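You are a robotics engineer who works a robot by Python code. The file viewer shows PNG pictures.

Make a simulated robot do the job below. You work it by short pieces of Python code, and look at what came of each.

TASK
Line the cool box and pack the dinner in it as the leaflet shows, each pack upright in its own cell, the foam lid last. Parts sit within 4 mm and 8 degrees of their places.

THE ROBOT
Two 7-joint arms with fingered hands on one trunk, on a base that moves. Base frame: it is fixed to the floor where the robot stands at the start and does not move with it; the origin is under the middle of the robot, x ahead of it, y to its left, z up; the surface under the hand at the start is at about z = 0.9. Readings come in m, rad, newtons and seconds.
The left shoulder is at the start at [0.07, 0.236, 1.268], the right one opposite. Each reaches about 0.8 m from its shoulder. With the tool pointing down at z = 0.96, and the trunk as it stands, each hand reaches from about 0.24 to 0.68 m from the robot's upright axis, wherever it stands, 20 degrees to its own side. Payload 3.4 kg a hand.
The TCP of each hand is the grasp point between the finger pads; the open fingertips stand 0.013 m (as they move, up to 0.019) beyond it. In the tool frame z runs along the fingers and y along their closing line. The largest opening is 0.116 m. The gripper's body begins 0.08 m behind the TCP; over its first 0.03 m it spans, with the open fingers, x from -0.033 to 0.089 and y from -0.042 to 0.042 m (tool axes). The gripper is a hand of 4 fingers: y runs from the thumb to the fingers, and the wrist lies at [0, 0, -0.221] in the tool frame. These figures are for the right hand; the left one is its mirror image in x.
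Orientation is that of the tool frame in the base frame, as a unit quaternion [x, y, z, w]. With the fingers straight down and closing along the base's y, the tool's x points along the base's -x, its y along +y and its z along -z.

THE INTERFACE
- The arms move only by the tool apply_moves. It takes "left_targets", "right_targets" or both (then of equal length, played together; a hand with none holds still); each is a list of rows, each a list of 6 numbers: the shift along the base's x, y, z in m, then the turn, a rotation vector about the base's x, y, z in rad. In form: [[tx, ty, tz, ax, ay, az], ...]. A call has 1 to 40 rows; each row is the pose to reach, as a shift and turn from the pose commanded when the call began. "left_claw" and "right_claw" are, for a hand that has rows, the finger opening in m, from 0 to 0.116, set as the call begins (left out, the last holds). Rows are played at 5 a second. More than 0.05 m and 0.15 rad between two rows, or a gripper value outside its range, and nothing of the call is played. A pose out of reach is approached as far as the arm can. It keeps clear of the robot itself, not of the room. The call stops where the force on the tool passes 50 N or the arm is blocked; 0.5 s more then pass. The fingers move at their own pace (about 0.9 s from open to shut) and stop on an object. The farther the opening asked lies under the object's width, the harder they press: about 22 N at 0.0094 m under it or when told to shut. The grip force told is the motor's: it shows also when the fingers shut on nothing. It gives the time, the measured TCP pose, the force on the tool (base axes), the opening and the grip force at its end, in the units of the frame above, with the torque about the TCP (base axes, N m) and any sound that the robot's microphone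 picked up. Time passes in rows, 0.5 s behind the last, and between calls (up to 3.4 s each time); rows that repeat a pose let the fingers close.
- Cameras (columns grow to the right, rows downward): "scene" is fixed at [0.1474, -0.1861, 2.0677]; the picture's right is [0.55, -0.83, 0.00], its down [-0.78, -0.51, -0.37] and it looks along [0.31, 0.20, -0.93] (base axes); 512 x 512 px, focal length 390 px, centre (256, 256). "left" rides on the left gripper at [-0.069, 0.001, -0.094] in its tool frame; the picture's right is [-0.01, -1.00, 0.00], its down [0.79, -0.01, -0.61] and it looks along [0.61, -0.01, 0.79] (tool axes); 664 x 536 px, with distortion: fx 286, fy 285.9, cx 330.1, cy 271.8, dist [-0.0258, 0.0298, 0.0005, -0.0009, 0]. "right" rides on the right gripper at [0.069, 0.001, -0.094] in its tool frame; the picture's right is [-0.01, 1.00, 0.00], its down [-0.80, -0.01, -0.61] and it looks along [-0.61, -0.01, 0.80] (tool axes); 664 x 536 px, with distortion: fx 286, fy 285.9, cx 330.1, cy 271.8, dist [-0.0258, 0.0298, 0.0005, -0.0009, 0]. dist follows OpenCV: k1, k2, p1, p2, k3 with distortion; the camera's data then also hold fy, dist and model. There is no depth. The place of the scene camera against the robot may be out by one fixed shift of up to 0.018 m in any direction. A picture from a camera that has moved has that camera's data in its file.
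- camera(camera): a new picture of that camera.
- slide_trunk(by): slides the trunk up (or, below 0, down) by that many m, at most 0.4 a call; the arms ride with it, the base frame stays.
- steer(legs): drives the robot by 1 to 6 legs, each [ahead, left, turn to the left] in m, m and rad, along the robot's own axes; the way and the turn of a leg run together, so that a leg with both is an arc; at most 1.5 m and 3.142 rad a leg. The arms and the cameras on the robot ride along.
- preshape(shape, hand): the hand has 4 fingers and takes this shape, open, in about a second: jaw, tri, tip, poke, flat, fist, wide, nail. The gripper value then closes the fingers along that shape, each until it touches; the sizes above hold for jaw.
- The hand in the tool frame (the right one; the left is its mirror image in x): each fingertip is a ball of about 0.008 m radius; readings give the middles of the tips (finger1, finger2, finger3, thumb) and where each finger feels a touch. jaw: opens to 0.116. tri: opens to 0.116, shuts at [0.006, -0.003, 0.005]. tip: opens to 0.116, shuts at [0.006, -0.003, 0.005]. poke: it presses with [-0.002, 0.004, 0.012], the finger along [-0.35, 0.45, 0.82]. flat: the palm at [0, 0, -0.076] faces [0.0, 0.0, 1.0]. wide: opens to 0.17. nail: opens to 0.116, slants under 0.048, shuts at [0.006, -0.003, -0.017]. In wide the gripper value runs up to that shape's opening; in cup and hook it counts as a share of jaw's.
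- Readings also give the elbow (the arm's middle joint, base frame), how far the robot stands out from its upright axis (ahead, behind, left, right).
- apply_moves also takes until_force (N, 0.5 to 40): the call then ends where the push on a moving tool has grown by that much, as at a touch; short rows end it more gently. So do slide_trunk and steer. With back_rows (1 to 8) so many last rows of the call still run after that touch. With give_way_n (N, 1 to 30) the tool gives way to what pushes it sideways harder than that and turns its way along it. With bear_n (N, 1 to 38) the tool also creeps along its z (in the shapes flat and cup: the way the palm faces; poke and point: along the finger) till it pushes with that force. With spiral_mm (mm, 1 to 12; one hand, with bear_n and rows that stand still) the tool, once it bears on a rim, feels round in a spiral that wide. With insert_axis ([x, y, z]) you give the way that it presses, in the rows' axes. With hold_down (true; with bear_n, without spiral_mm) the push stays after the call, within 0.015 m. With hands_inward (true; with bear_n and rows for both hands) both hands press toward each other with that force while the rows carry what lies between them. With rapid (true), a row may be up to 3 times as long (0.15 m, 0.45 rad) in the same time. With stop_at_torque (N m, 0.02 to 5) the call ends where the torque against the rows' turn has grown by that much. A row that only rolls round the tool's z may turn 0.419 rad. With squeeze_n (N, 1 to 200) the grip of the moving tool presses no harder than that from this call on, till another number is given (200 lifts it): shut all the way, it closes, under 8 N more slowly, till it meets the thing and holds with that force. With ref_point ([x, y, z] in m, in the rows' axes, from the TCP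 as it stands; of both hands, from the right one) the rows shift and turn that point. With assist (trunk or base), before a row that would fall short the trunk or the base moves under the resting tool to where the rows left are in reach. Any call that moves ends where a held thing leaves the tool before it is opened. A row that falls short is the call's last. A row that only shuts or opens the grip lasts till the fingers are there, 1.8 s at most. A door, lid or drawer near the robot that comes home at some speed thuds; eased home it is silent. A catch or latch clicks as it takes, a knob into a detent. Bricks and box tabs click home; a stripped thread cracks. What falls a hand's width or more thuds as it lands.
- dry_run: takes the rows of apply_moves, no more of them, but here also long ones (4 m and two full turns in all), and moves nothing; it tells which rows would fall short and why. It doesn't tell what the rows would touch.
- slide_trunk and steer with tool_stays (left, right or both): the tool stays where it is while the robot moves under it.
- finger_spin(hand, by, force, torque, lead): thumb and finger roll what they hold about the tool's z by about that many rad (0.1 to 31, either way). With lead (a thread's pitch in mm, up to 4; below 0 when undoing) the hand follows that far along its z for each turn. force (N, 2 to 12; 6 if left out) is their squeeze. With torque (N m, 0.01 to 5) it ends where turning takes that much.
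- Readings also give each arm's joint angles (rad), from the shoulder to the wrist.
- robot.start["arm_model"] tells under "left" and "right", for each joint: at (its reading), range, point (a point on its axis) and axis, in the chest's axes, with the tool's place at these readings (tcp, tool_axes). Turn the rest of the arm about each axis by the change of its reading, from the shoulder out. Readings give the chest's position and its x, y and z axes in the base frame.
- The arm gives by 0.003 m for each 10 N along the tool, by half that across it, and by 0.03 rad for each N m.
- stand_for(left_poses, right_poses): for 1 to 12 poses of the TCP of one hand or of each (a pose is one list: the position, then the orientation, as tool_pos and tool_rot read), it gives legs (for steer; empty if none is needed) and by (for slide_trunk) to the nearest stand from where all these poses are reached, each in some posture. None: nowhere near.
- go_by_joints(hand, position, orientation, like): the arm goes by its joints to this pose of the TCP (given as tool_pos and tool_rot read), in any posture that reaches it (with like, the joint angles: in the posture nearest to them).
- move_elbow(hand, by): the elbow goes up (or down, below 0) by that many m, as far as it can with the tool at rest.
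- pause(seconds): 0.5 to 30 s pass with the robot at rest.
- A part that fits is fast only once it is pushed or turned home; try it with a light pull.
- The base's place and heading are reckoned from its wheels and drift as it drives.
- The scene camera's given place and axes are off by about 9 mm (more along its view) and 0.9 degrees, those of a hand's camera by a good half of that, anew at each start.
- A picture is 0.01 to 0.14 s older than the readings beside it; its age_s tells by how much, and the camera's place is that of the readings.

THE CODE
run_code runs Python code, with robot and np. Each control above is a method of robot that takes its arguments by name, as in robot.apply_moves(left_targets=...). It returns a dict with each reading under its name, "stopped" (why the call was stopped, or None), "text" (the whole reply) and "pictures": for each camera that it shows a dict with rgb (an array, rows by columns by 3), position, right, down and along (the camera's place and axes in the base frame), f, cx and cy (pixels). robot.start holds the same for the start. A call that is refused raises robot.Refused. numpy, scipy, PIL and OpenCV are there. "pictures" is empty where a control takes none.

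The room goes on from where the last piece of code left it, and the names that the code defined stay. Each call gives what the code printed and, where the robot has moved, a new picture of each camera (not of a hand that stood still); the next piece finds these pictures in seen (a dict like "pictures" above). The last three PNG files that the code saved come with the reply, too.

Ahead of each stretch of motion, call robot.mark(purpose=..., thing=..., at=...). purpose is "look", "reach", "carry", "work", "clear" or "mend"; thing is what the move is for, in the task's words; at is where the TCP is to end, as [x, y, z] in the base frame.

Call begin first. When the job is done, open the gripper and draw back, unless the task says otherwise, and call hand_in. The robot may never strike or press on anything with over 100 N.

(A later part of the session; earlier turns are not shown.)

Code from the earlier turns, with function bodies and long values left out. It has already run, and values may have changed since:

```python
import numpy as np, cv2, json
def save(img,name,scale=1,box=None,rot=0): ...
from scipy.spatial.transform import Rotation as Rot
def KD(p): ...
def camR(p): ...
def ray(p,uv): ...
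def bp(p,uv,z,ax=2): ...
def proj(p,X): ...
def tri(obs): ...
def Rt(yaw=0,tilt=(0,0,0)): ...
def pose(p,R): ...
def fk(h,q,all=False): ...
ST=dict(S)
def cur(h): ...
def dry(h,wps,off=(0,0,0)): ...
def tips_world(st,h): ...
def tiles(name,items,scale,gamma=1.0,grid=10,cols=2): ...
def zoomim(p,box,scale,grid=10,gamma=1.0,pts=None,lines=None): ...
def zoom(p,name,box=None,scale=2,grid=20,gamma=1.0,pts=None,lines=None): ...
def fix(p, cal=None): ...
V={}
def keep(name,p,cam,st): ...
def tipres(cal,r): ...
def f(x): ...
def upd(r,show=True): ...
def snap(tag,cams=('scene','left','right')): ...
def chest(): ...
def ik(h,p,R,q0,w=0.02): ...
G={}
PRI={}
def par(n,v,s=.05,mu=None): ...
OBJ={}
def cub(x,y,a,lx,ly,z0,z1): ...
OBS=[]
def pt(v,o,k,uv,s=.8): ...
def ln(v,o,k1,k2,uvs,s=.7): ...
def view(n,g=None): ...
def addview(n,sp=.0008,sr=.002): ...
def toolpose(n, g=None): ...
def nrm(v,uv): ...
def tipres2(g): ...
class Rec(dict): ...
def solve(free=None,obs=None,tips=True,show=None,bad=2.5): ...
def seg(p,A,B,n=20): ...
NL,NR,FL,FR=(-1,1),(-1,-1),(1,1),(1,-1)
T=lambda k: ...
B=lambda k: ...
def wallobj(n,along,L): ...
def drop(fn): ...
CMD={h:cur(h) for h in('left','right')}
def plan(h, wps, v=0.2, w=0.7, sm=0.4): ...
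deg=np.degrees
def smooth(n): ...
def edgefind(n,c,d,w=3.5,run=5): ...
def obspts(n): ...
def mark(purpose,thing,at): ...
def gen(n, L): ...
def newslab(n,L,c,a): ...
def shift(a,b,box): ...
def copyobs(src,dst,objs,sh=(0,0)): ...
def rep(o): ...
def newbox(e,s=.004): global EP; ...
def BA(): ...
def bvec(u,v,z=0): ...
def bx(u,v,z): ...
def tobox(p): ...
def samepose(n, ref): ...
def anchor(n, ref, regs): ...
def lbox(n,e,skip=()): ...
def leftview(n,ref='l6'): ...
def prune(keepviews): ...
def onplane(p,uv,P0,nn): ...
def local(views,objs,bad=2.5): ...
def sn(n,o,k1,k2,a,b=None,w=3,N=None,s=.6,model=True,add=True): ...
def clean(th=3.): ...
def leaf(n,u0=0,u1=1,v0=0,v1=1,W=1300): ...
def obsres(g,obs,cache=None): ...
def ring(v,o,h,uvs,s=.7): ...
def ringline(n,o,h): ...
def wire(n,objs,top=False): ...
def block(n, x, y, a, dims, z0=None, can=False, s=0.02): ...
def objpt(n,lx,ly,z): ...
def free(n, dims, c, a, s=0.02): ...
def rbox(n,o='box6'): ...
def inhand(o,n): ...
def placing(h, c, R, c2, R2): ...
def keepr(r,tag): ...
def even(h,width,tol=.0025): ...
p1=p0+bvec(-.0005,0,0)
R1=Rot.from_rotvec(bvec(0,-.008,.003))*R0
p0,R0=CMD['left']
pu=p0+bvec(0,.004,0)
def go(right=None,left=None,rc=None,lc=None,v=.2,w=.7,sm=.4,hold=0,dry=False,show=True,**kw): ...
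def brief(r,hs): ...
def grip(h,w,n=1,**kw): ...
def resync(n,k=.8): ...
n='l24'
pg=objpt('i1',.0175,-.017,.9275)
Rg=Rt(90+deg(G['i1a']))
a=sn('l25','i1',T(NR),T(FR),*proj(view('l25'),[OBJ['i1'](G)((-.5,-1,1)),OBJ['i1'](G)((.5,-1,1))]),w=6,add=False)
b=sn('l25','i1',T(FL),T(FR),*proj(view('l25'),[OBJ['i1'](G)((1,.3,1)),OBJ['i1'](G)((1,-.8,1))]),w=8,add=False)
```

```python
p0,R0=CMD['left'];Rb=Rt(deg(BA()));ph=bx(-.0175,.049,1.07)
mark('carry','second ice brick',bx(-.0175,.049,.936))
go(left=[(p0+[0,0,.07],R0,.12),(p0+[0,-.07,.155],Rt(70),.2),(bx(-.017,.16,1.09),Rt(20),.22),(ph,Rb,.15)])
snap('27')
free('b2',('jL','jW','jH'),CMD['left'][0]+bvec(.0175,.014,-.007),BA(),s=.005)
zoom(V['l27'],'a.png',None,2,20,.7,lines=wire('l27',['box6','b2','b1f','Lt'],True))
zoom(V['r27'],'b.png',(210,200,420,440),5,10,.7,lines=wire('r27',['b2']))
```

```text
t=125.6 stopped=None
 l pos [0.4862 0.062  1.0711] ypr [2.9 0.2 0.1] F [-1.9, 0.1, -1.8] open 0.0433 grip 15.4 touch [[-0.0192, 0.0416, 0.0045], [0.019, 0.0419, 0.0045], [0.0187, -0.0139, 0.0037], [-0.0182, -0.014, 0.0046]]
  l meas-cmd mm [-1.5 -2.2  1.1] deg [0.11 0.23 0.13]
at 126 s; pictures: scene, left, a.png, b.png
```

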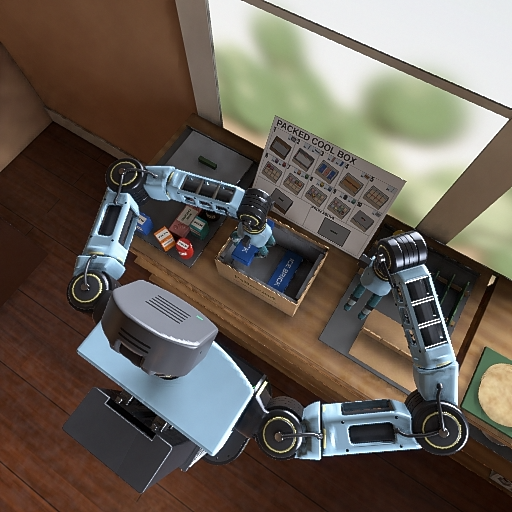

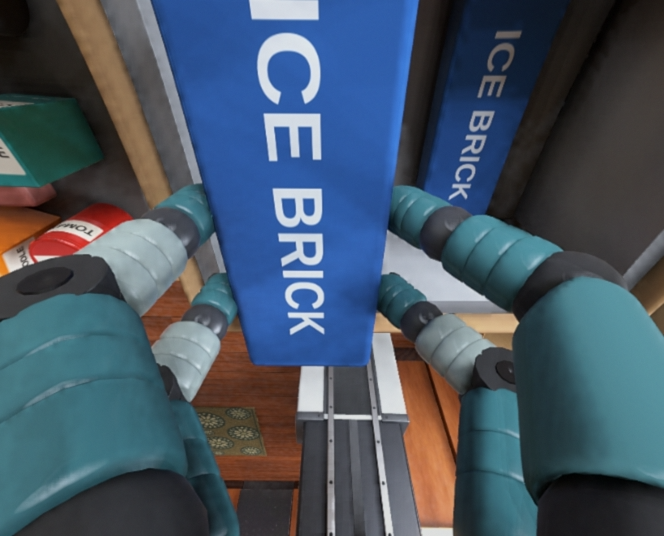

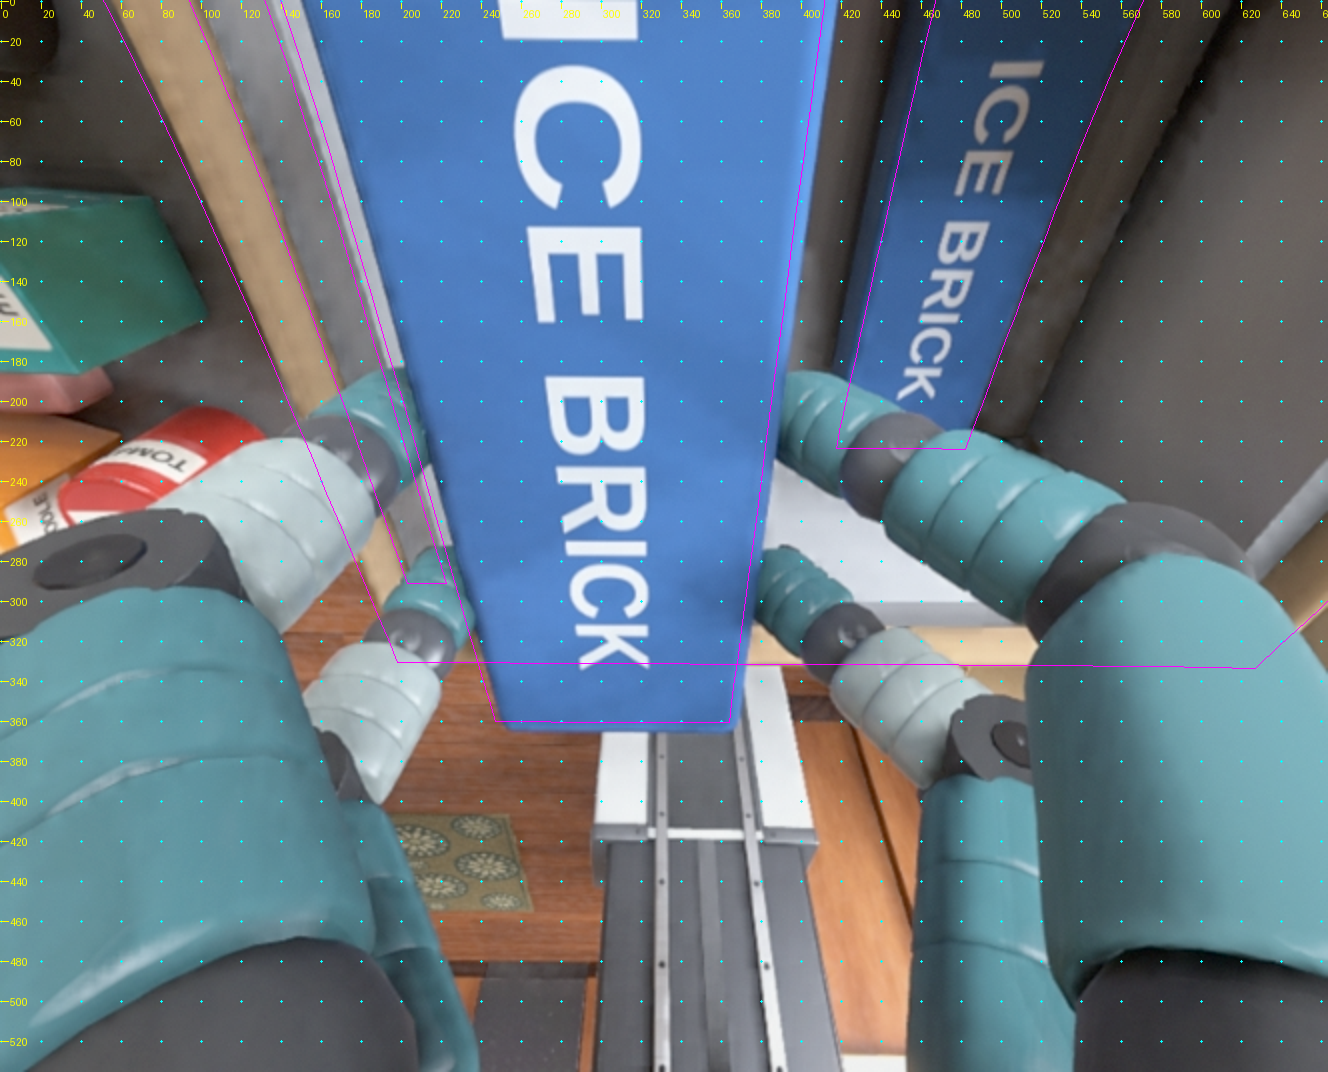

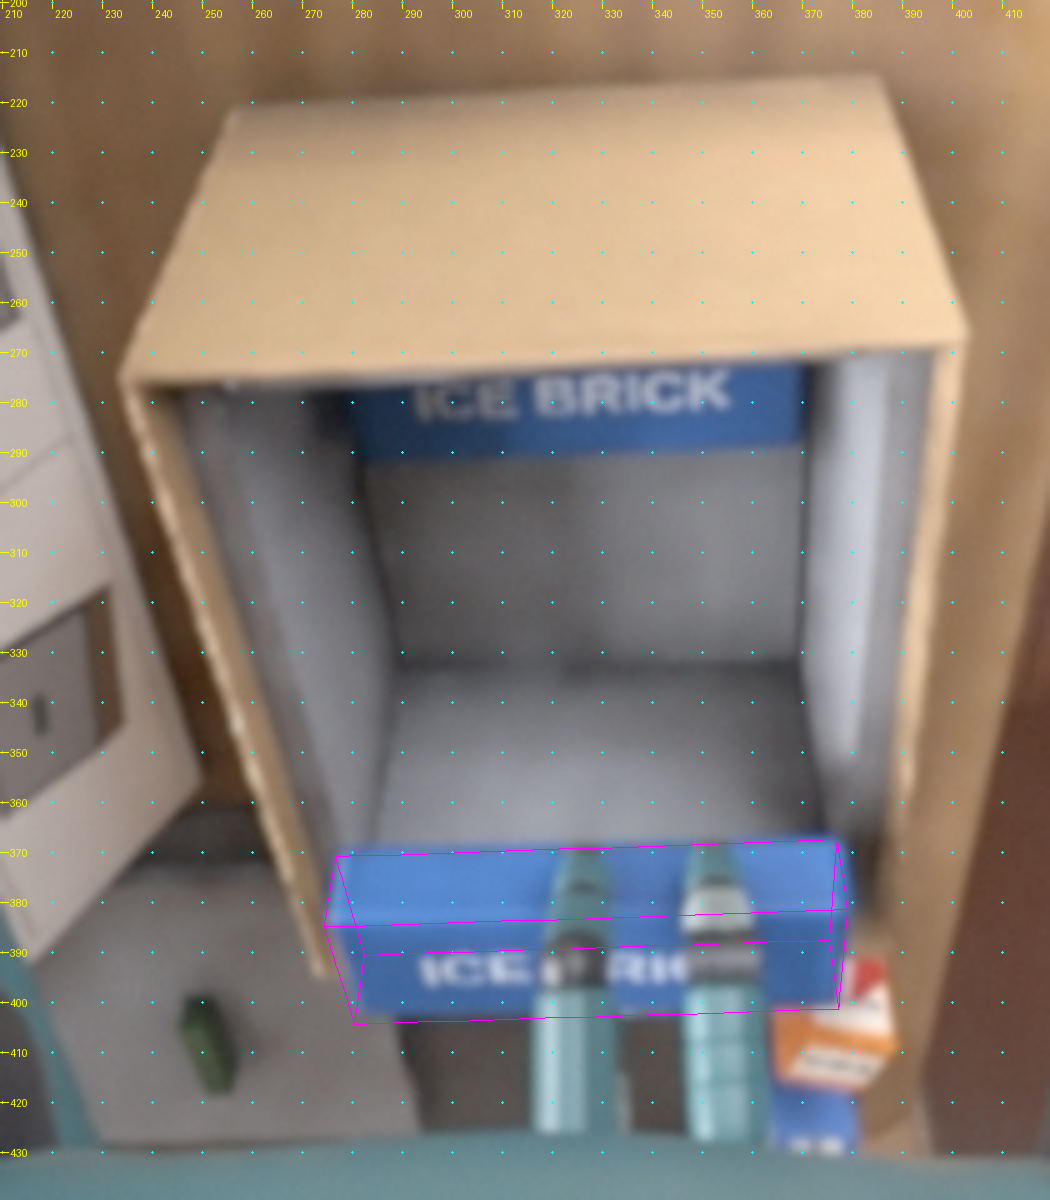

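```python
p0,R0=CMD['left']
p1=p0+bvec(.0007,.001,0);R1=Rot.from_rotvec(bvec(0,-.008,0))*R0
mark('carry','second ice brick',p1+[0,0,-.134])
go(left=[(p1+[0,0,-.124],R1,.1)])
r=go(left=[(p1+[0,0,-.1355],R1,.02)],sm=.2,until_force=3)
mark('clear','second ice brick',p1+[0,0,-.105])
r=grip('left',.089);snap('28',('left',));print(ST['left_fingertips'])
p0,R0=CMD['left']
go(left=[(p0+[0,0,.028],R0,.1)],sm=.2)
Rb=Rt(deg(BA()))
mark('reach','ice bricks',bx(-.012,.007,.939))
go(left=[(bx(-.012,.008,.962),Rb,.055),(bx(-.012,.008,.9385),Rb,.05)],lc=.004)
snap('29');print(ST['left_fingertips'])
block('b2f',*bx(0,.0625,0)[:2],BA(),('jL','jW','jH'),z0=.917,s=.005)
zoom(V['l29'],'a.png',None,2,20,.7,lines=wire('l29',['b2f','b1f','flo6'],True))
```

```text
t=128.6 stopped=None
 l pos [0.4868 0.0639 0.9457] ypr [ 2.9 -0.2 -0.1] F [0.3, -0.3, -1.7] open 0.0422 grip 14.8 touch [[-0.0197, 0.0411, 0.0056], [0.0183, 0.0411, 0.0048], [0.0189, -0.015, 0.0035], [-0.0176, -0.0149, 0.0041]]
  l meas-cmd mm [-1.6 -1.3 -0.3] deg [-0.13  0.23  0.13]
t=130.2 stopped=stopped in row 4 (left hand): the force on the tool changed by as much as was asked; the commanded pose now lies on the row's line, as far along as the tool got
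 l pos [0.4867 0.0645 0.9367] ypr [ 2.9 -0.3 -0.1] F [0.1, 1.0, -1.7] open 0.0417 grip 15.3 touch [[-0.0193, 0.041, 0.0049], [0.0192, 0.0398, 0.0057], [0.0188, -0.0151, 0.0044], [-0.018, -0.0142, 0.0039]]
  l meas-cmd mm [-1.7 -0.7  0. ] deg [-0.13  0.11  0.13]
t=134.7 stopped=None
 l pos [0.487  0.0642 0.9365] ypr [ 2.7 -0.2 -0.1] F [0.05, -1.58, -0.32] open 0.0923 grip 0.2 touch [[-0.0186, 0.0706, 0.0039], None, None, None]
[[-0.0187, 0.0636, 0.0035], [0.0189, 0.0534, 0.0047], [0.0189, -0.0518, 0.0054], [-0.0189, -0.0529, 0.0053]]
t=136.1 stopped=None
 l pos [0.487  0.0632 0.965 ] ypr [ 2.8 -0.3 -0.1] F [-0.4, -2.2, -0.6] open 0.0937 grip 0.0 touch [[-0.0187, 0.0727, 0.005], None, None, None]
  l meas-cmd mm [-1.4 -2.   0.3] deg [-0.13  0.11  0.02]
t=138.4 stopped=None
 l pos [0.4932 0.0196 0.9551] ypr [ 2.6 -0.5 -0.4] F [0.5, 0.0, 40.1] open 0.0481 grip 0.0 touch [[-0.0158, 0.0436, 0.0131], [0.0206, 0.0413, 0.0129], [0.0205, -0.033, 0.0133], [-0.0175, -0.0318, 0.0133]]
  l meas-cmd mm [-2.  -3.9 16.6] deg [-0.33 -0.47 -0.1 ]
[[-0.0195, 0.04, 0.0035], [0.0196, 0.0373, 0.0032], [0.0184, -0.0294, 0.0034], [-0.0178, -0.0277, 0.0044]]
at 138 s; pictures: scene, left, a.png
```

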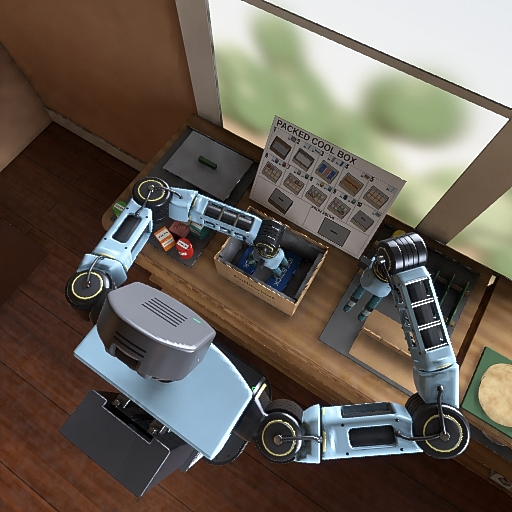

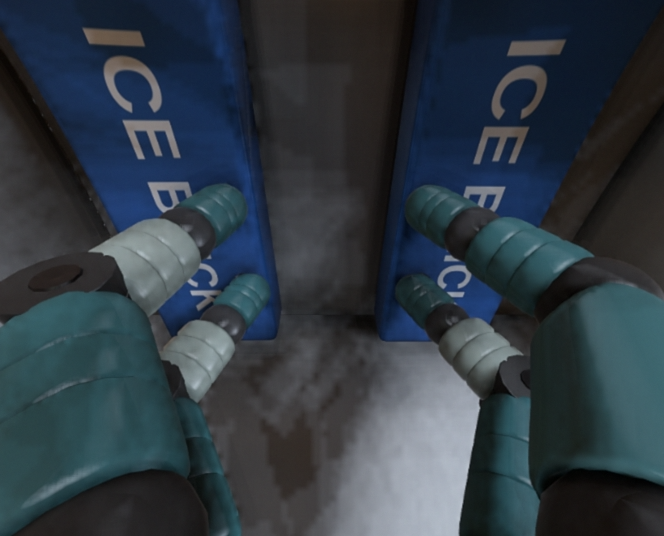

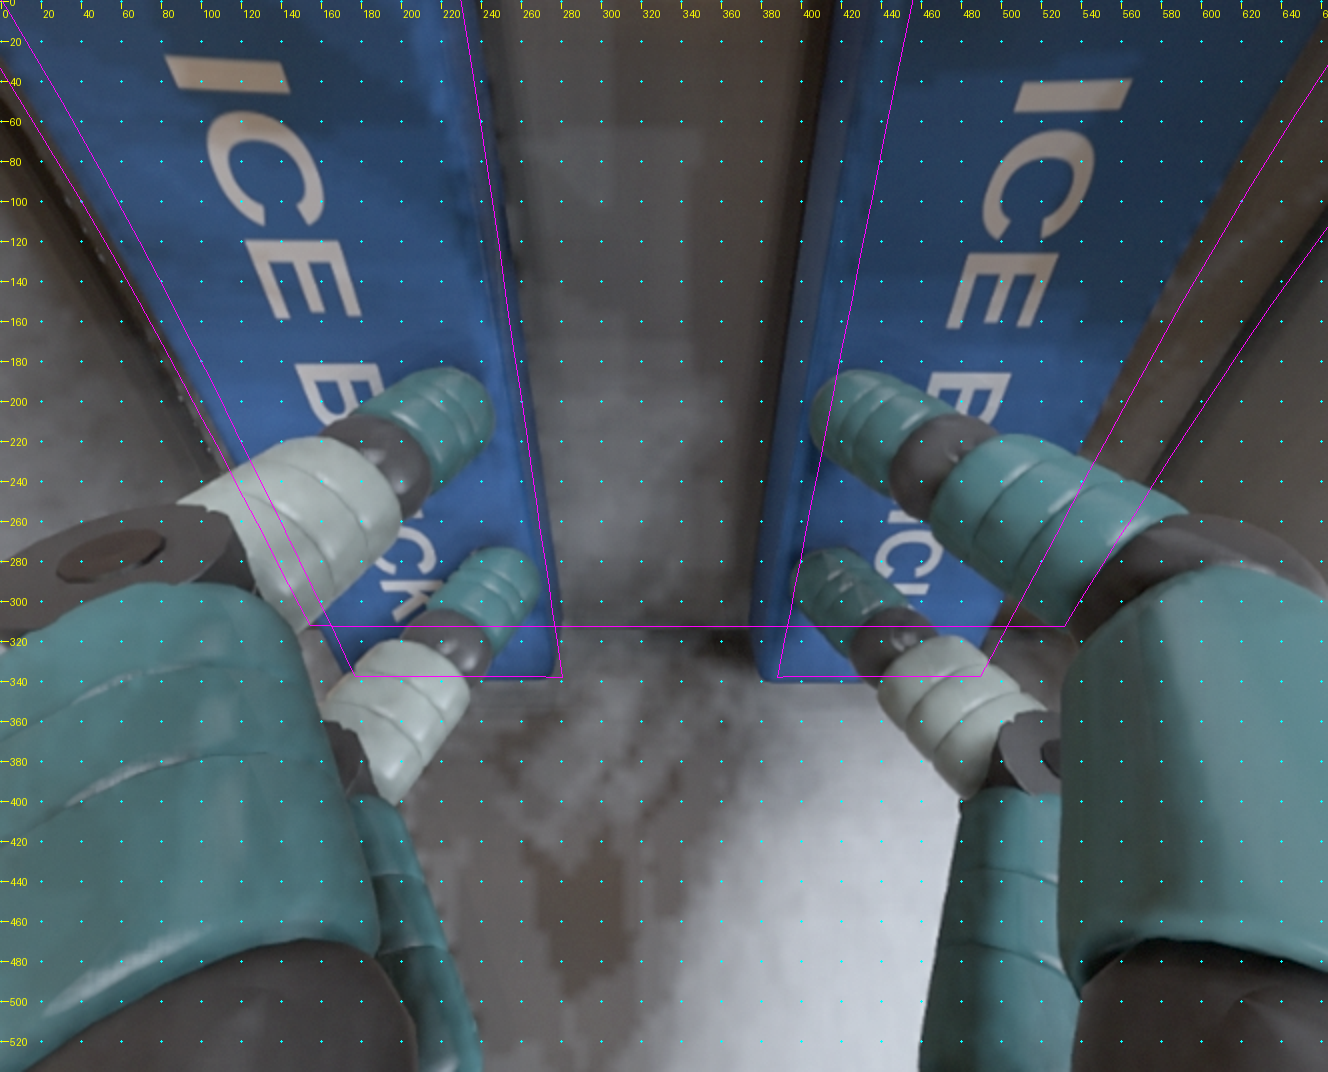

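```python
mark('mend','ice bricks',bx(-.012,.008,.964))
r=go(left=[(bx(-.012,.008,.964),Rb,.06)],sm=.2,lc=.004,squeeze_n=200)
print(r['text'])
snap('30');print(ST['left_fingertips'])
zoom(V['l30'],'a.png',None,2,20,.6,lines=wire('l30',['b2f','b1f','flo6'],True))
```

```text
t=139.9 stopped=None
 l pos [0.4932 0.0223 0.9659] ypr [ 2.9 -0.2 -0. ] F [0.3, -0.3, -0.3] open 0.0056 grip 0.1 touch None
  l meas-cmd mm [-2.  -1.2  1.9] deg [ 0.01 -0.23  0.13]
clock: 139.9
left_tool_pos: [0.4932, 0.0223, 0.9659]
left_tool_rot: [-0.025, 1.0, 0.0, 0.002]
left_ft_force: [0.3, -0.3, -0.3]
left_moment: [-0.01, -0.01, 0.0]
left_opening: 0.0056
left_grip_force: 0.1
left_shape: jaw
left_fingertips: [[-0.0195, 0.0118, 0.0056], [0.0185, 0.0119, 0.0039], [0.0191, -0.0101, 0.0036], [-0.0179, -0.01, 0.0042]]
left_joint angles: [1.415, 0.372, -1.66, 1.693, -1.74, 1.443, -0.183]
left_elbow: [0.3919, 0.3075, 1.229]
right_tool_pos: [0.4986, -0.2513, 1.2019]
right_tool_rot: [-0.705, 0.709, 0.002, 0.001]
right_ft_force: [-0.8, -0.5, -0.1]
right_moment: [0.02, -0.02, -0.01]
right_opening: 0.1151
right_grip_force: 0.0
right_shape: jaw
right_fingertips: [[0.0195, 0.0657, 0.005], [-0.0191, 0.0665, 0.0045], [-0.0187, -0.0666, 0.005], [0.019, -0.066, 0.0044]]
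right_joint angles: [1.857, 1.018, -1.445, 1.848, -1.314, 1.876, 0.885]
right_elbow: [0.2922, -0.4526, 1.3253]
left joints allow a turn about the tool's z of: [2.793, -3.491]
trunk travel left (down, up): [-0.781, 0.159]
robot x, y, heading: [0.0592, 0.0038, -0.005]
stands out: [0.529, 0.263, 0.367, 0.523]
chest position: [0.0652, -0.0017, 1.2739]
chest axes: [[1.0, 0.0005, -0.0032], [-0.0005, 1.0, 0.0008], [0.0032, -0.0008, 1.0]]
[[-0.0195, 0.0118, 0.0056], [0.0185, 0.0119, 0.0039], [0.0191, -0.0101, 0.0036], [-0.0179, -0.01, 0.0042]]
at 140 s; pictures: scene, right, left, a.png
```

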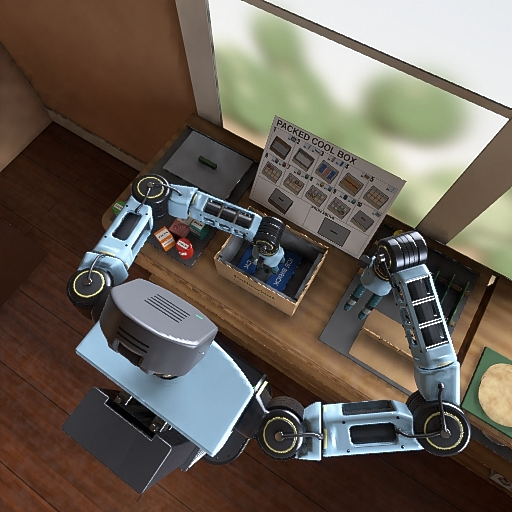

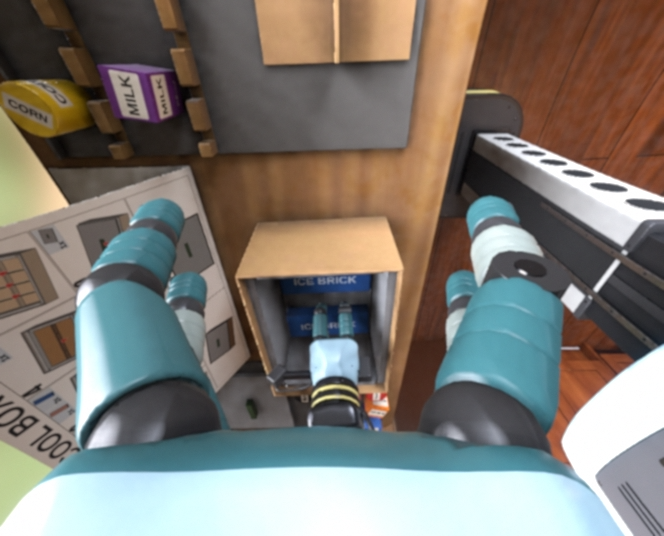

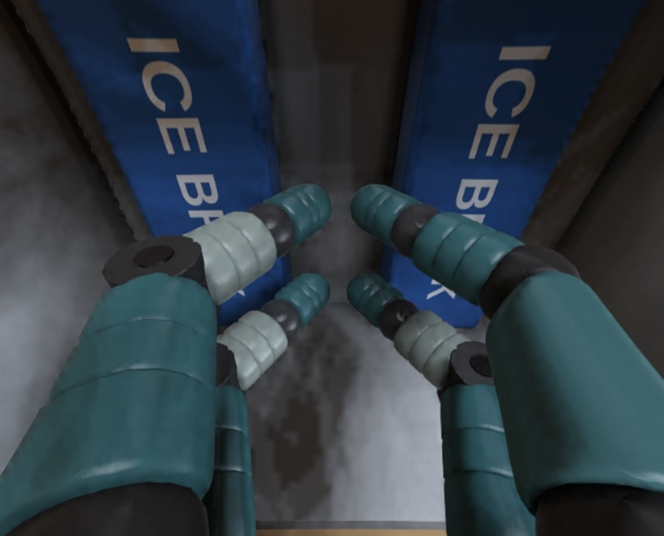

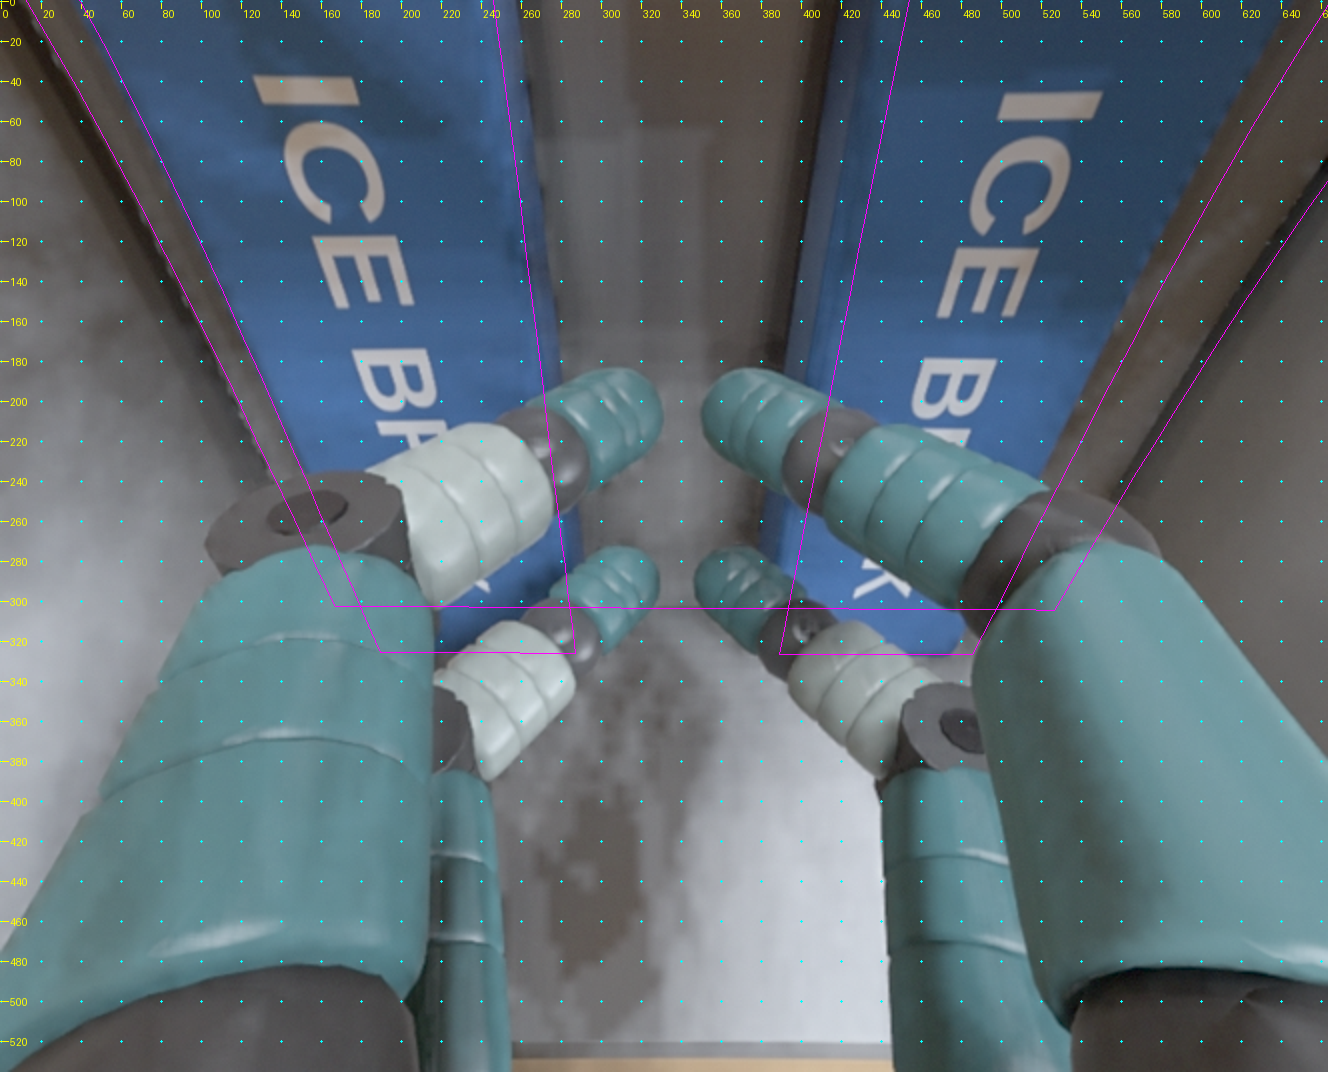

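```python
RREG=[((95,58,185,128),.97),((385,120,450,170),.903),((185,95,225,165),.92),((0,72,95,140),.96),((140,160,200,196),.93),((0,245,60,315),1.08)]
def eye(n,ref,regs,e,corners,rad=13):
    samepose(n,ref)
    for i in range(6): PRI[f'{n}_{i}']=(G[f'{n}_{i}'],.001 if i<3 else .002)
    anchor(n,ref,regs)
    for o in list(OBS):
        if o[0]==ref and o[1].startswith('box') and o[3] is None and o[2] in corners:
            u,v=o[4][0];b=(int(u-rad),int(v-rad),int(u+rad),int(v+rad))
            try: s,cc=shift(ref,n,b)
            except Exception: continue
            print('  corner',o[2],np.round(s,2),round(cc,2))
            if cc>.7: pt(n,'box'+e,o[2],o[4][0]+s,.6)
newbox('30',.003)
eye('r30','r18',RREG,'30',[B(FR),B(NR),T(FR),T(NR),T(FL),T(NL)])
n='l30'
zoom(V[n],'a.png',(0,0,664,340),2,10,.45)
zoom(V['r30'],'b.png',(225,205,420,405),5.5,10,.7)
```

```text
anchor (95, 58, 185, 128) [ 0.3  -0.29] 0.99
  anchor (385, 120, 450, 170) [ 0.17 -0.24] 0.97
  anchor (185, 95, 225, 165) [ 0.16 -0.26] 0.98
  anchor (0, 72, 95, 140) [ 0.27 -0.28] 0.98
  anchor (140, 160, 200, 196) [ 0.13 -0.22] 0.98
  anchor (0, 245, 60, 315) [ 0.33 -0.3 ] 0.99
  corner (1, -1, 0) [0.88 0.62] 0.95
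  corner (-1, -1, 0) [0.21 1.21] 0.96
  corner (1, -1, 1) [0.85 1.68] 0.98
  corner (-1, -1, 1) [0.22 1.71] 0.99
  corner (1, 1, 1) [1.15 1.21] 0.75
  corner (-1, 1, 1) [0.02 0.07] 0.98
at 140 s; pictures: a.png, b.png
```

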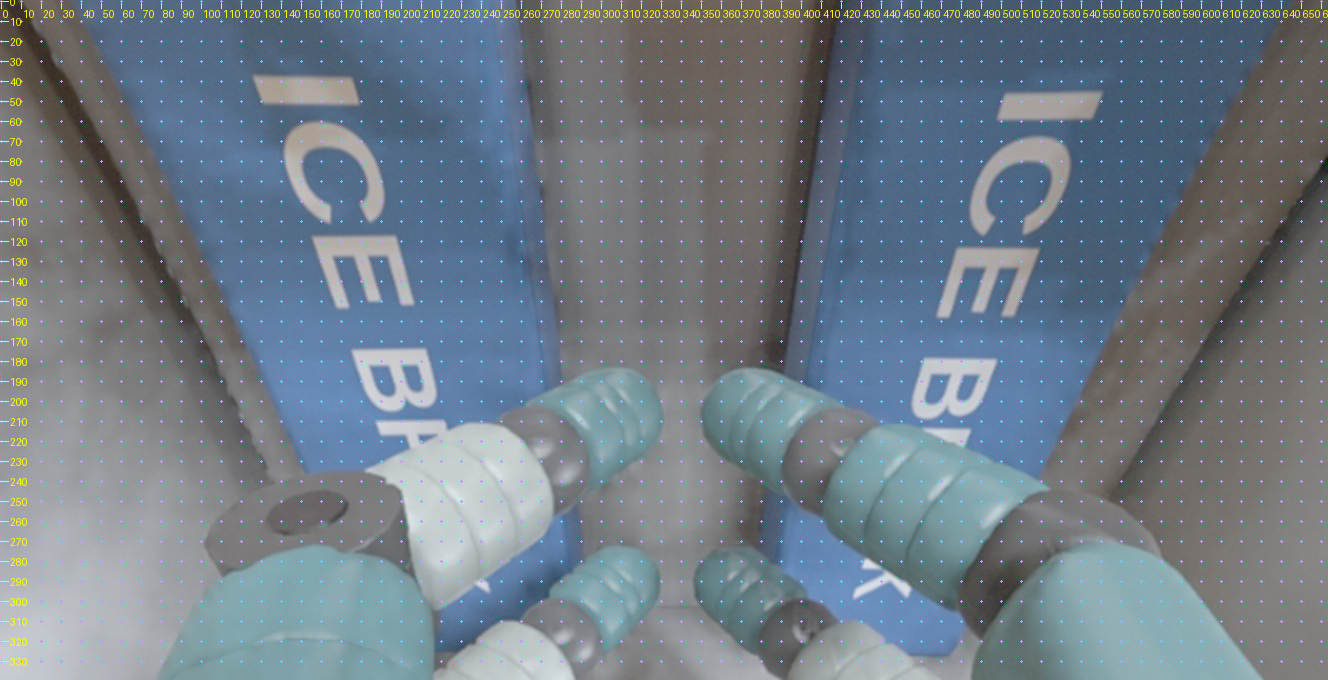

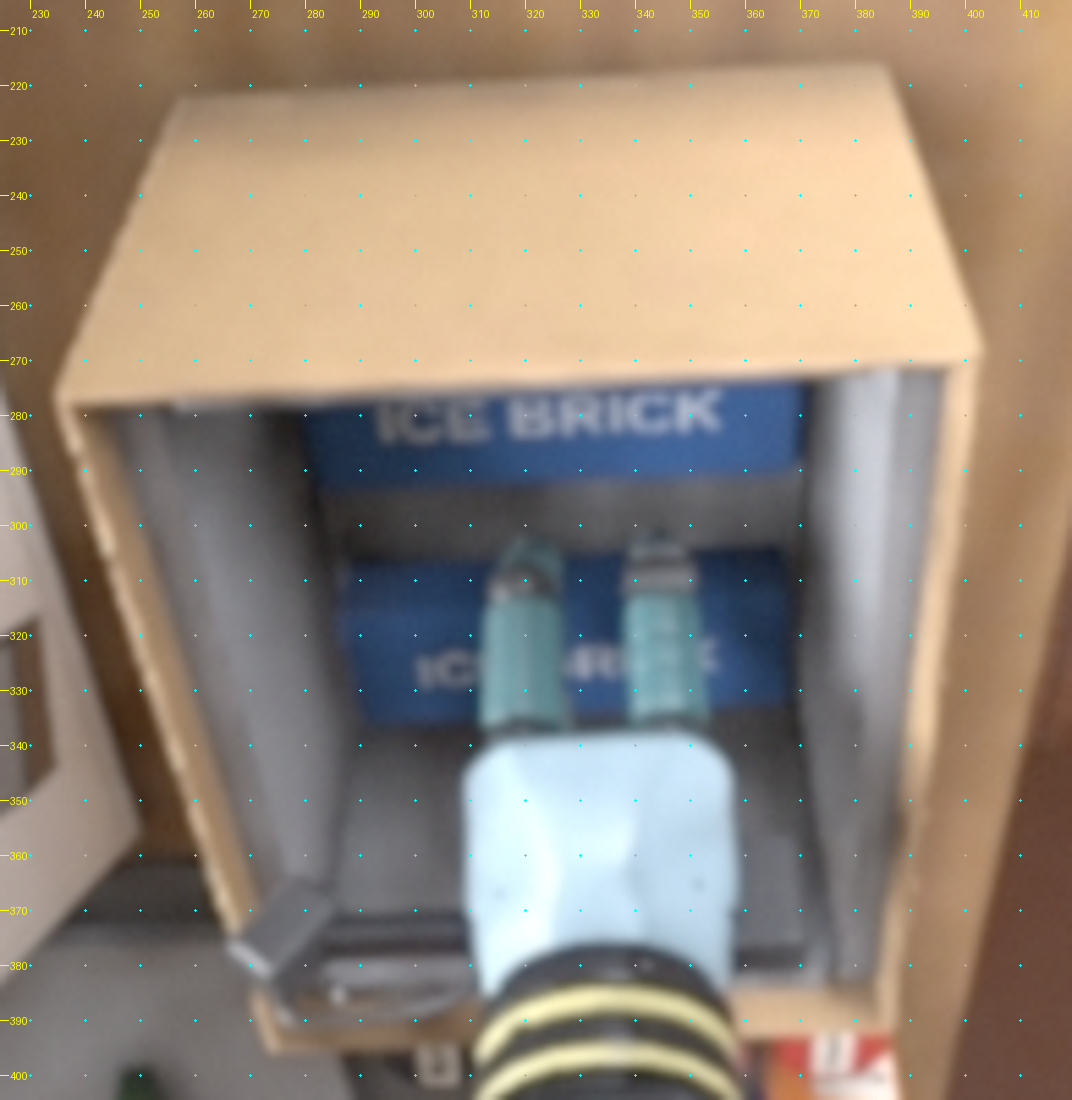

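```python
drop(lambda o:o[0]=='r30' and o[1]=='box30' and o[2] in(T(FL),T(NL)))
pt('r30','box30',T(FL),(273.5,396),.9);pt('r30','box30',T(NL),(388,392.5),.9)
par('jL',.1495,.0005);par('jW',.0552,.0003);par('jH',.023,.0005)
for o in('b1f','b2f'): PRI[o+'z']=(.9175,.0007)
n='l30'
sn(n,'b2f',T(NL),T(FL),(45,8),(148,225),model=False,w=3);sn(n,'b2f',B(NR),B(FR),(260,8),(279,185),model=False,w=3);sn(n,'b2f',T(NL),T(NR),(228,325.5),model=False,w=2)
sn(n,'b1f',T(NR),T(FR),(639,8),(522,232),model=False,w=3);sn(n,'b1f',B(NL),B(FL),(417,8),(392,175),model=False,w=3);sn(n,'b1f',T(NL),T(NR),(466,328),model=False,w=2)
sn(n,'flo30',T(NL),T(FL),(17,8),(130,225),model=False,w=3);sn(n,'flo30',T(NR),T(FR),(655,92),(560,238),model=False,w=3);sn(n,'flo30',T(NL),T(NR),(325,303),(345,303),model=False,w=2)
n='r30'
sn(n,'b1f',T(NL),T(FL),(290,293),(362,290.3),model=False,w=2);sn(n,'b2f',T(NL),T(FL),(295,336.5),(362,333.5),model=False,w=2,N=2);sn(n,'b2f',B(NR),B(FR),(295,307),(362,304.5),model=False,w=2,N=2)
local(['l30','r30'],['b1f','b2f','bx30','by30','ba30'])
def where(*os_):
    for o in os_: print(o,np.round(tobox([G[o+'x'],G[o+'y'],0])[:2]*1000,1),'yaw',round(deg(G[o+'a']-BA()),2) if o+'a' in G else '')
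where('b1f','b2f');tp,TR=toolpose('l30');print(tobox(tp),tobox(CMD['left'][0]))
zoom(V['l30'],'a.png',(0,0,664,340),2,10,.45,lines=wire('l30',['b1f','b2f','flo30']),pts=obspts('l30'))
```

```text
rms 0.56 n 23
b1fx=0.5071(0.8) b1fy=-0.0286(0.4) b1fa=0.0384(4.2) b1fz=0.9171(0.3) b2fx=0.5031(0.8) b2fy=0.0791(0.5) b2fa=0.0713(4.8) b2fz=0.9173(0.4) bx30=0.5073(0.5) by30=0.0183(0.4) ba30=0.0480(2.7)
b1f [ -2.4 -46.9] yaw -0.55
b2f [-1.2 60.9] yaw 1.33
[-0.0123  0.0053  0.9655] [-0.0118  0.0057  0.964 ]
at 140 s; pictures: a.png
```

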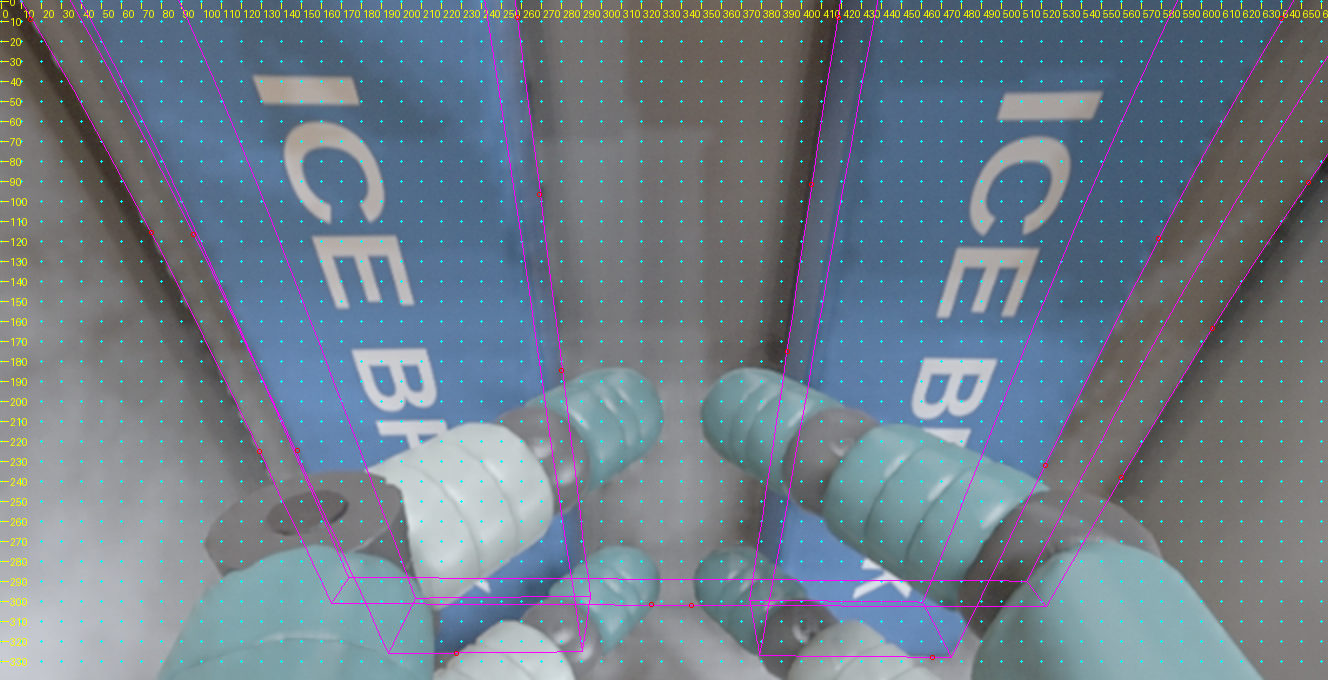

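```python
resync('l30');Rb=Rt(deg(BA()))
mark('work','ice brick',bx(-.010,-.0232,.9415))
r=go(left=[(bx(-.012,.007,.9415),Rb,.05),(bx(-.012,.003,.9415),Rb,.03),(bx(-.010,-.0232,.9415),Rb,.035)],sm=.2)
snap('31');print(ST['left_fingertips'])
drop(lambda o:False)
block('b1g',*bx(-.001,-.075,0)[:2],BA(),('jL','jW','jH'),z0=.9172,s=.005);PRI['b1gz']=(.9172,.0005)
zoom(V['l31'],'a.png',(0,0,664,380),2,10,.45,lines=wire('l31',['b1g','b2f','flo30'],True))
```

```text
resync left [-0.5 -0.5  1.5] [ 0.11 -0.24  0.21]
t=142.2 stopped=None
 l pos [ 0.4986 -0.0058  0.9409] ypr [ 2.7  0.2 -0.2] F [0.0, 1.0, 1.5] open 0.0043 grip 0.1 touch [None, None, None, [-0.0193, -0.0226, -0.0001]]
  l meas-cmd mm [ 0.2 -0.5 -0.6] deg [-0.23  0.22 -0.  ]
[[-0.0188, 0.0103, 0.004], [0.0188, 0.0102, 0.004], [0.0187, -0.0112, 0.0054], [-0.0179, -0.01, 0.0042]]
at 142 s; pictures: scene, left, a.png
```

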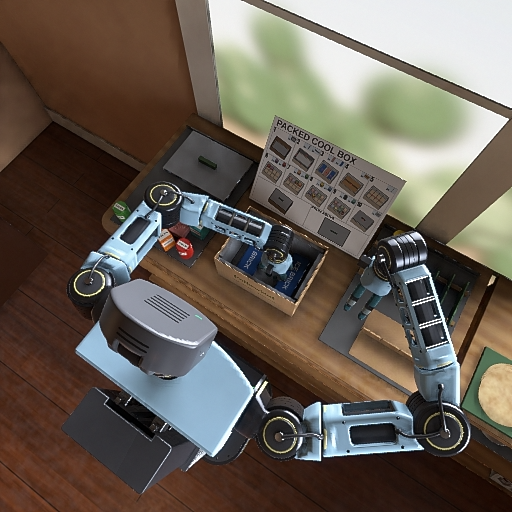

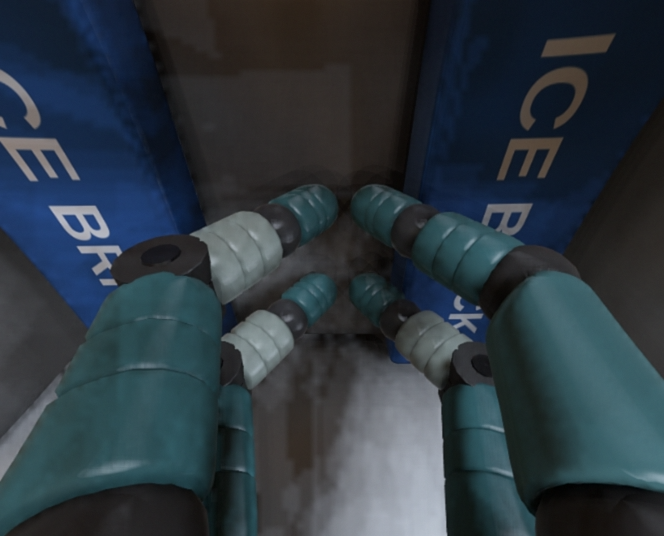

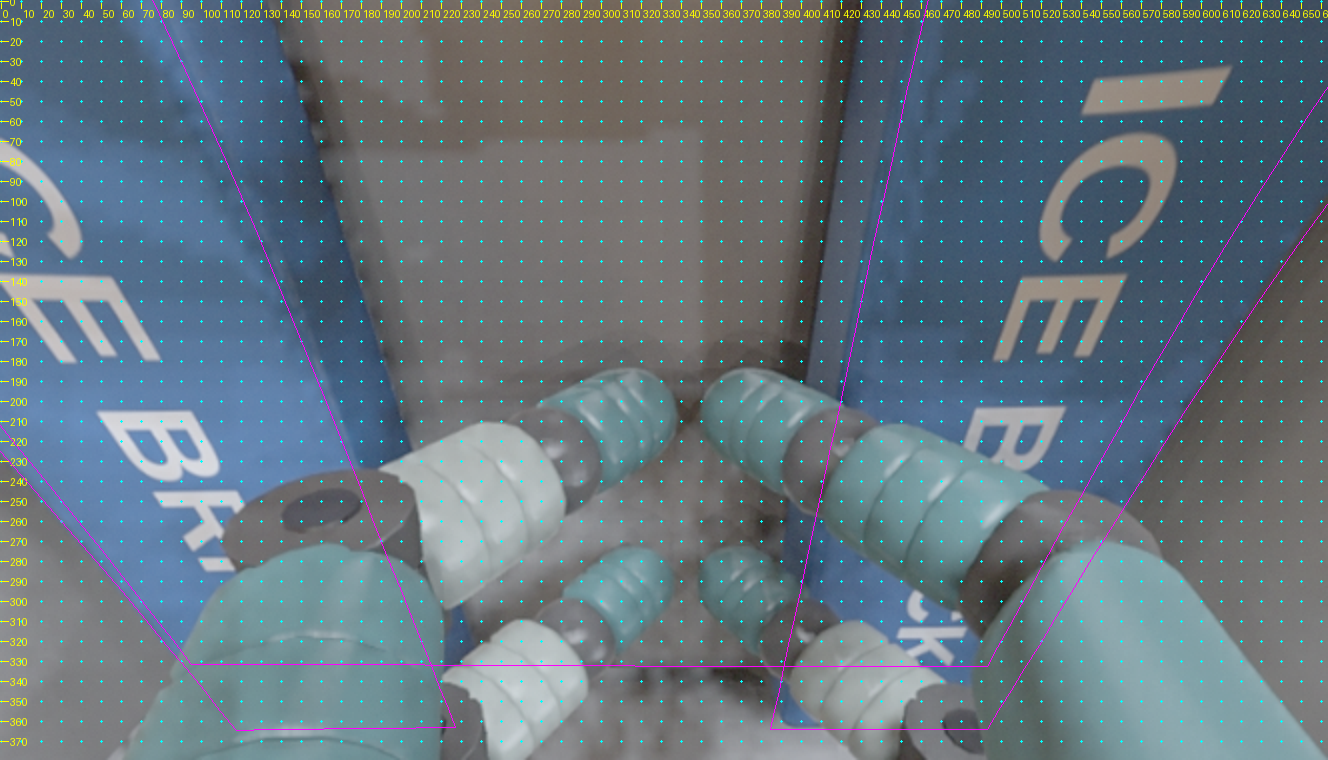

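```python
n='l31'
sn(n,'b2f',T(NL),T(FL),(8,236),(80,320),model=False,w=4);sn(n,'b2f',B(NR),B(FR),(138,8),(203,215),model=False,w=4)
sn(n,'b1g',T(NR),T(FR),(655,120),(568,242),model=False,w=3);sn(n,'b1g',B(NL),B(FL),(429,8),(404,185),model=False,w=3);sn(n,'b1g',T(NL),T(NR),(400,363),model=False,w=2)
sn(n,'flo30',T(NL),T(NR),(310,334),(370,334),model=False,w=2)
eye('r31','r30',RREG,'30',[B(FR),B(NR),T(FR),T(NR)])
local(['l31','r31'],['b1g'])
where('b1g');tp,TR=toolpose('l31');print(tobox(tp),tobox(CMD['left'][0]))
zoom(V['l31'],'a.png',(0,0,664,380),2,10,.45,lines=wire('l31',['b1g','b2f','flo30']),pts=obspts('l31'))
```

```text
anchor (95, 58, 185, 128) [-0.45 -0.05] 0.99
  anchor (385, 120, 450, 170) [-0.31  0.03] 0.98
  anchor (185, 95, 225, 165) [-0.35 -0.02] 0.98
  anchor (0, 72, 95, 140) [-0.45 -0.11] 0.99
  anchor (140, 160, 200, 196) [-0.27 -0.09] 0.98
  anchor (0, 245, 60, 315) [-0.51 -0.12] 1.0
  corner (1, -1, 0) [-0.26 -0.15] 0.99
  corner (-1, -1, 0) [-0.31  0.03] 0.99
  corner (1, -1, 1) [-0.43 -0.21] 0.98
  corner (-1, -1, 1) [-0.41  0.  ] 0.99
rms 0.52 n 16
b1gx=0.5112(0.7) b1gy=-0.0570(0.4) b1ga=0.0684(5.4) b1gz=0.9170(0.4)
b1g [  0.3 -75.4] yaw 1.17
[-0.0101 -0.0238  0.9414] [-0.01   -0.0232  0.9415]
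at 142 s; pictures: a.png
```

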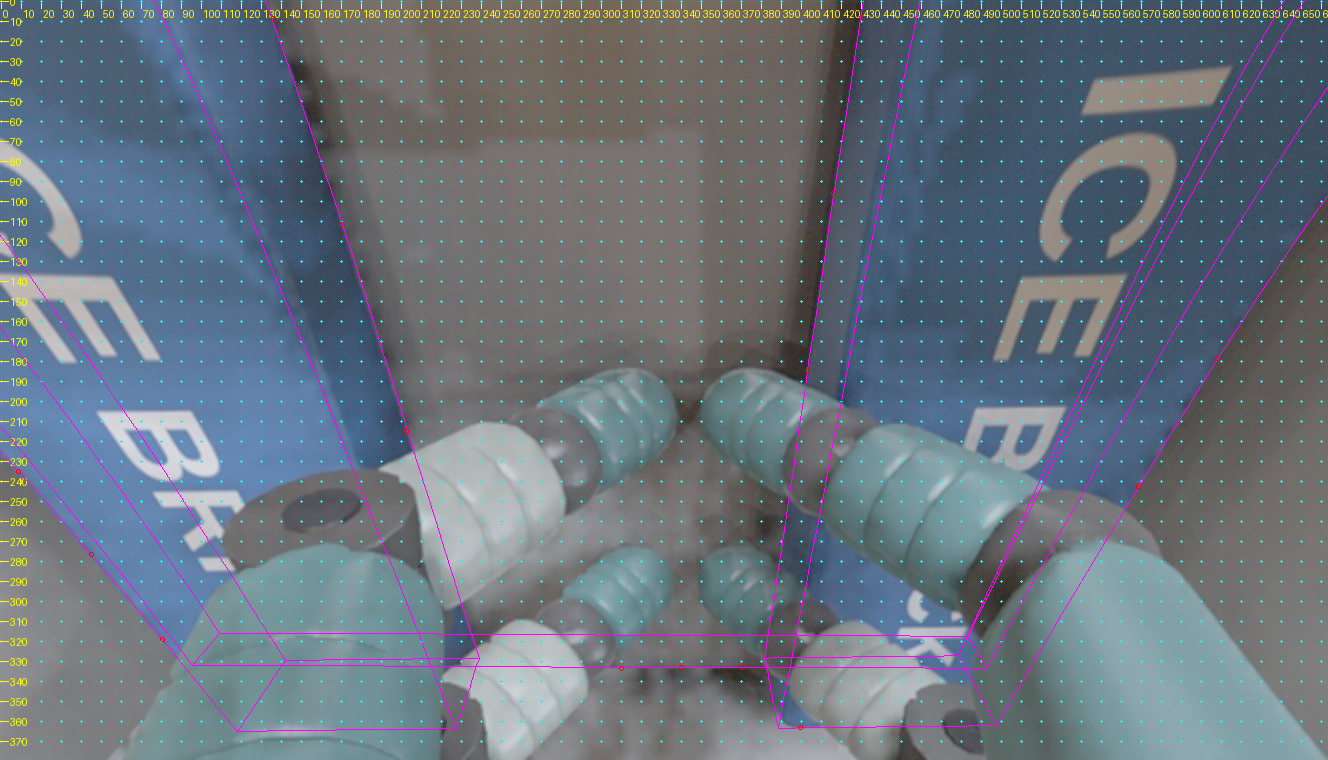

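```python
mark('work','second ice brick',bx(-.010,.0245,.9415))
r=go(left=[(bx(-.011,.006,.9415),Rb,.06),(bx(-.010,.0245,.9415),Rb,.035)],sm=.2)
mark('clear','ice bricks',bx(-.005,.02,1.075))
r=go(left=[(bx(-.010,.021,.948),Rb,.06),(bx(-.010,.02,1.0),Rb,.15),(bx(0,.02,1.075),Rb,.15)],sm=.2)
snap('32')
block('b2g',*bx(-.001,.075,0)[:2],BA(),('jL','jW','jH'),z0=.9172,s=.005);PRI['b2gz']=(.9172,.0005)
zoom(V['l32'],'a.png',(0,0,664,380),2,10,.55,lines=wire('l32',['b1g','b2g','flo30','box30'],True))
```

```text
t=144.1 stopped=None
 l pos [0.4963 0.0414 0.9427] ypr [ 2.7  0.2 -0.1] F [0.0, -1.0, 0.7] open 0.0044 grip 0.0 touch [[-0.0192, 0.0233, -0.0021], [0.019, 0.0229, -0.0013], None, None]
  l meas-cmd mm [ 0.2 -0.9  1.2] deg [-0.12  0.23 -0.  ]
t=145.8 stopped=None
 l pos [0.5069 0.0367 1.0764] ypr [ 2.7  0.2 -0.2] F [0.6, -0.3, -0.1] open 0.0044 grip 0.0 touch None
  l meas-cmd mm [ 0.6 -1.6  1.4] deg [-0.23  0.22 -0.  ]
at 146 s; pictures: scene, left, a.png
```

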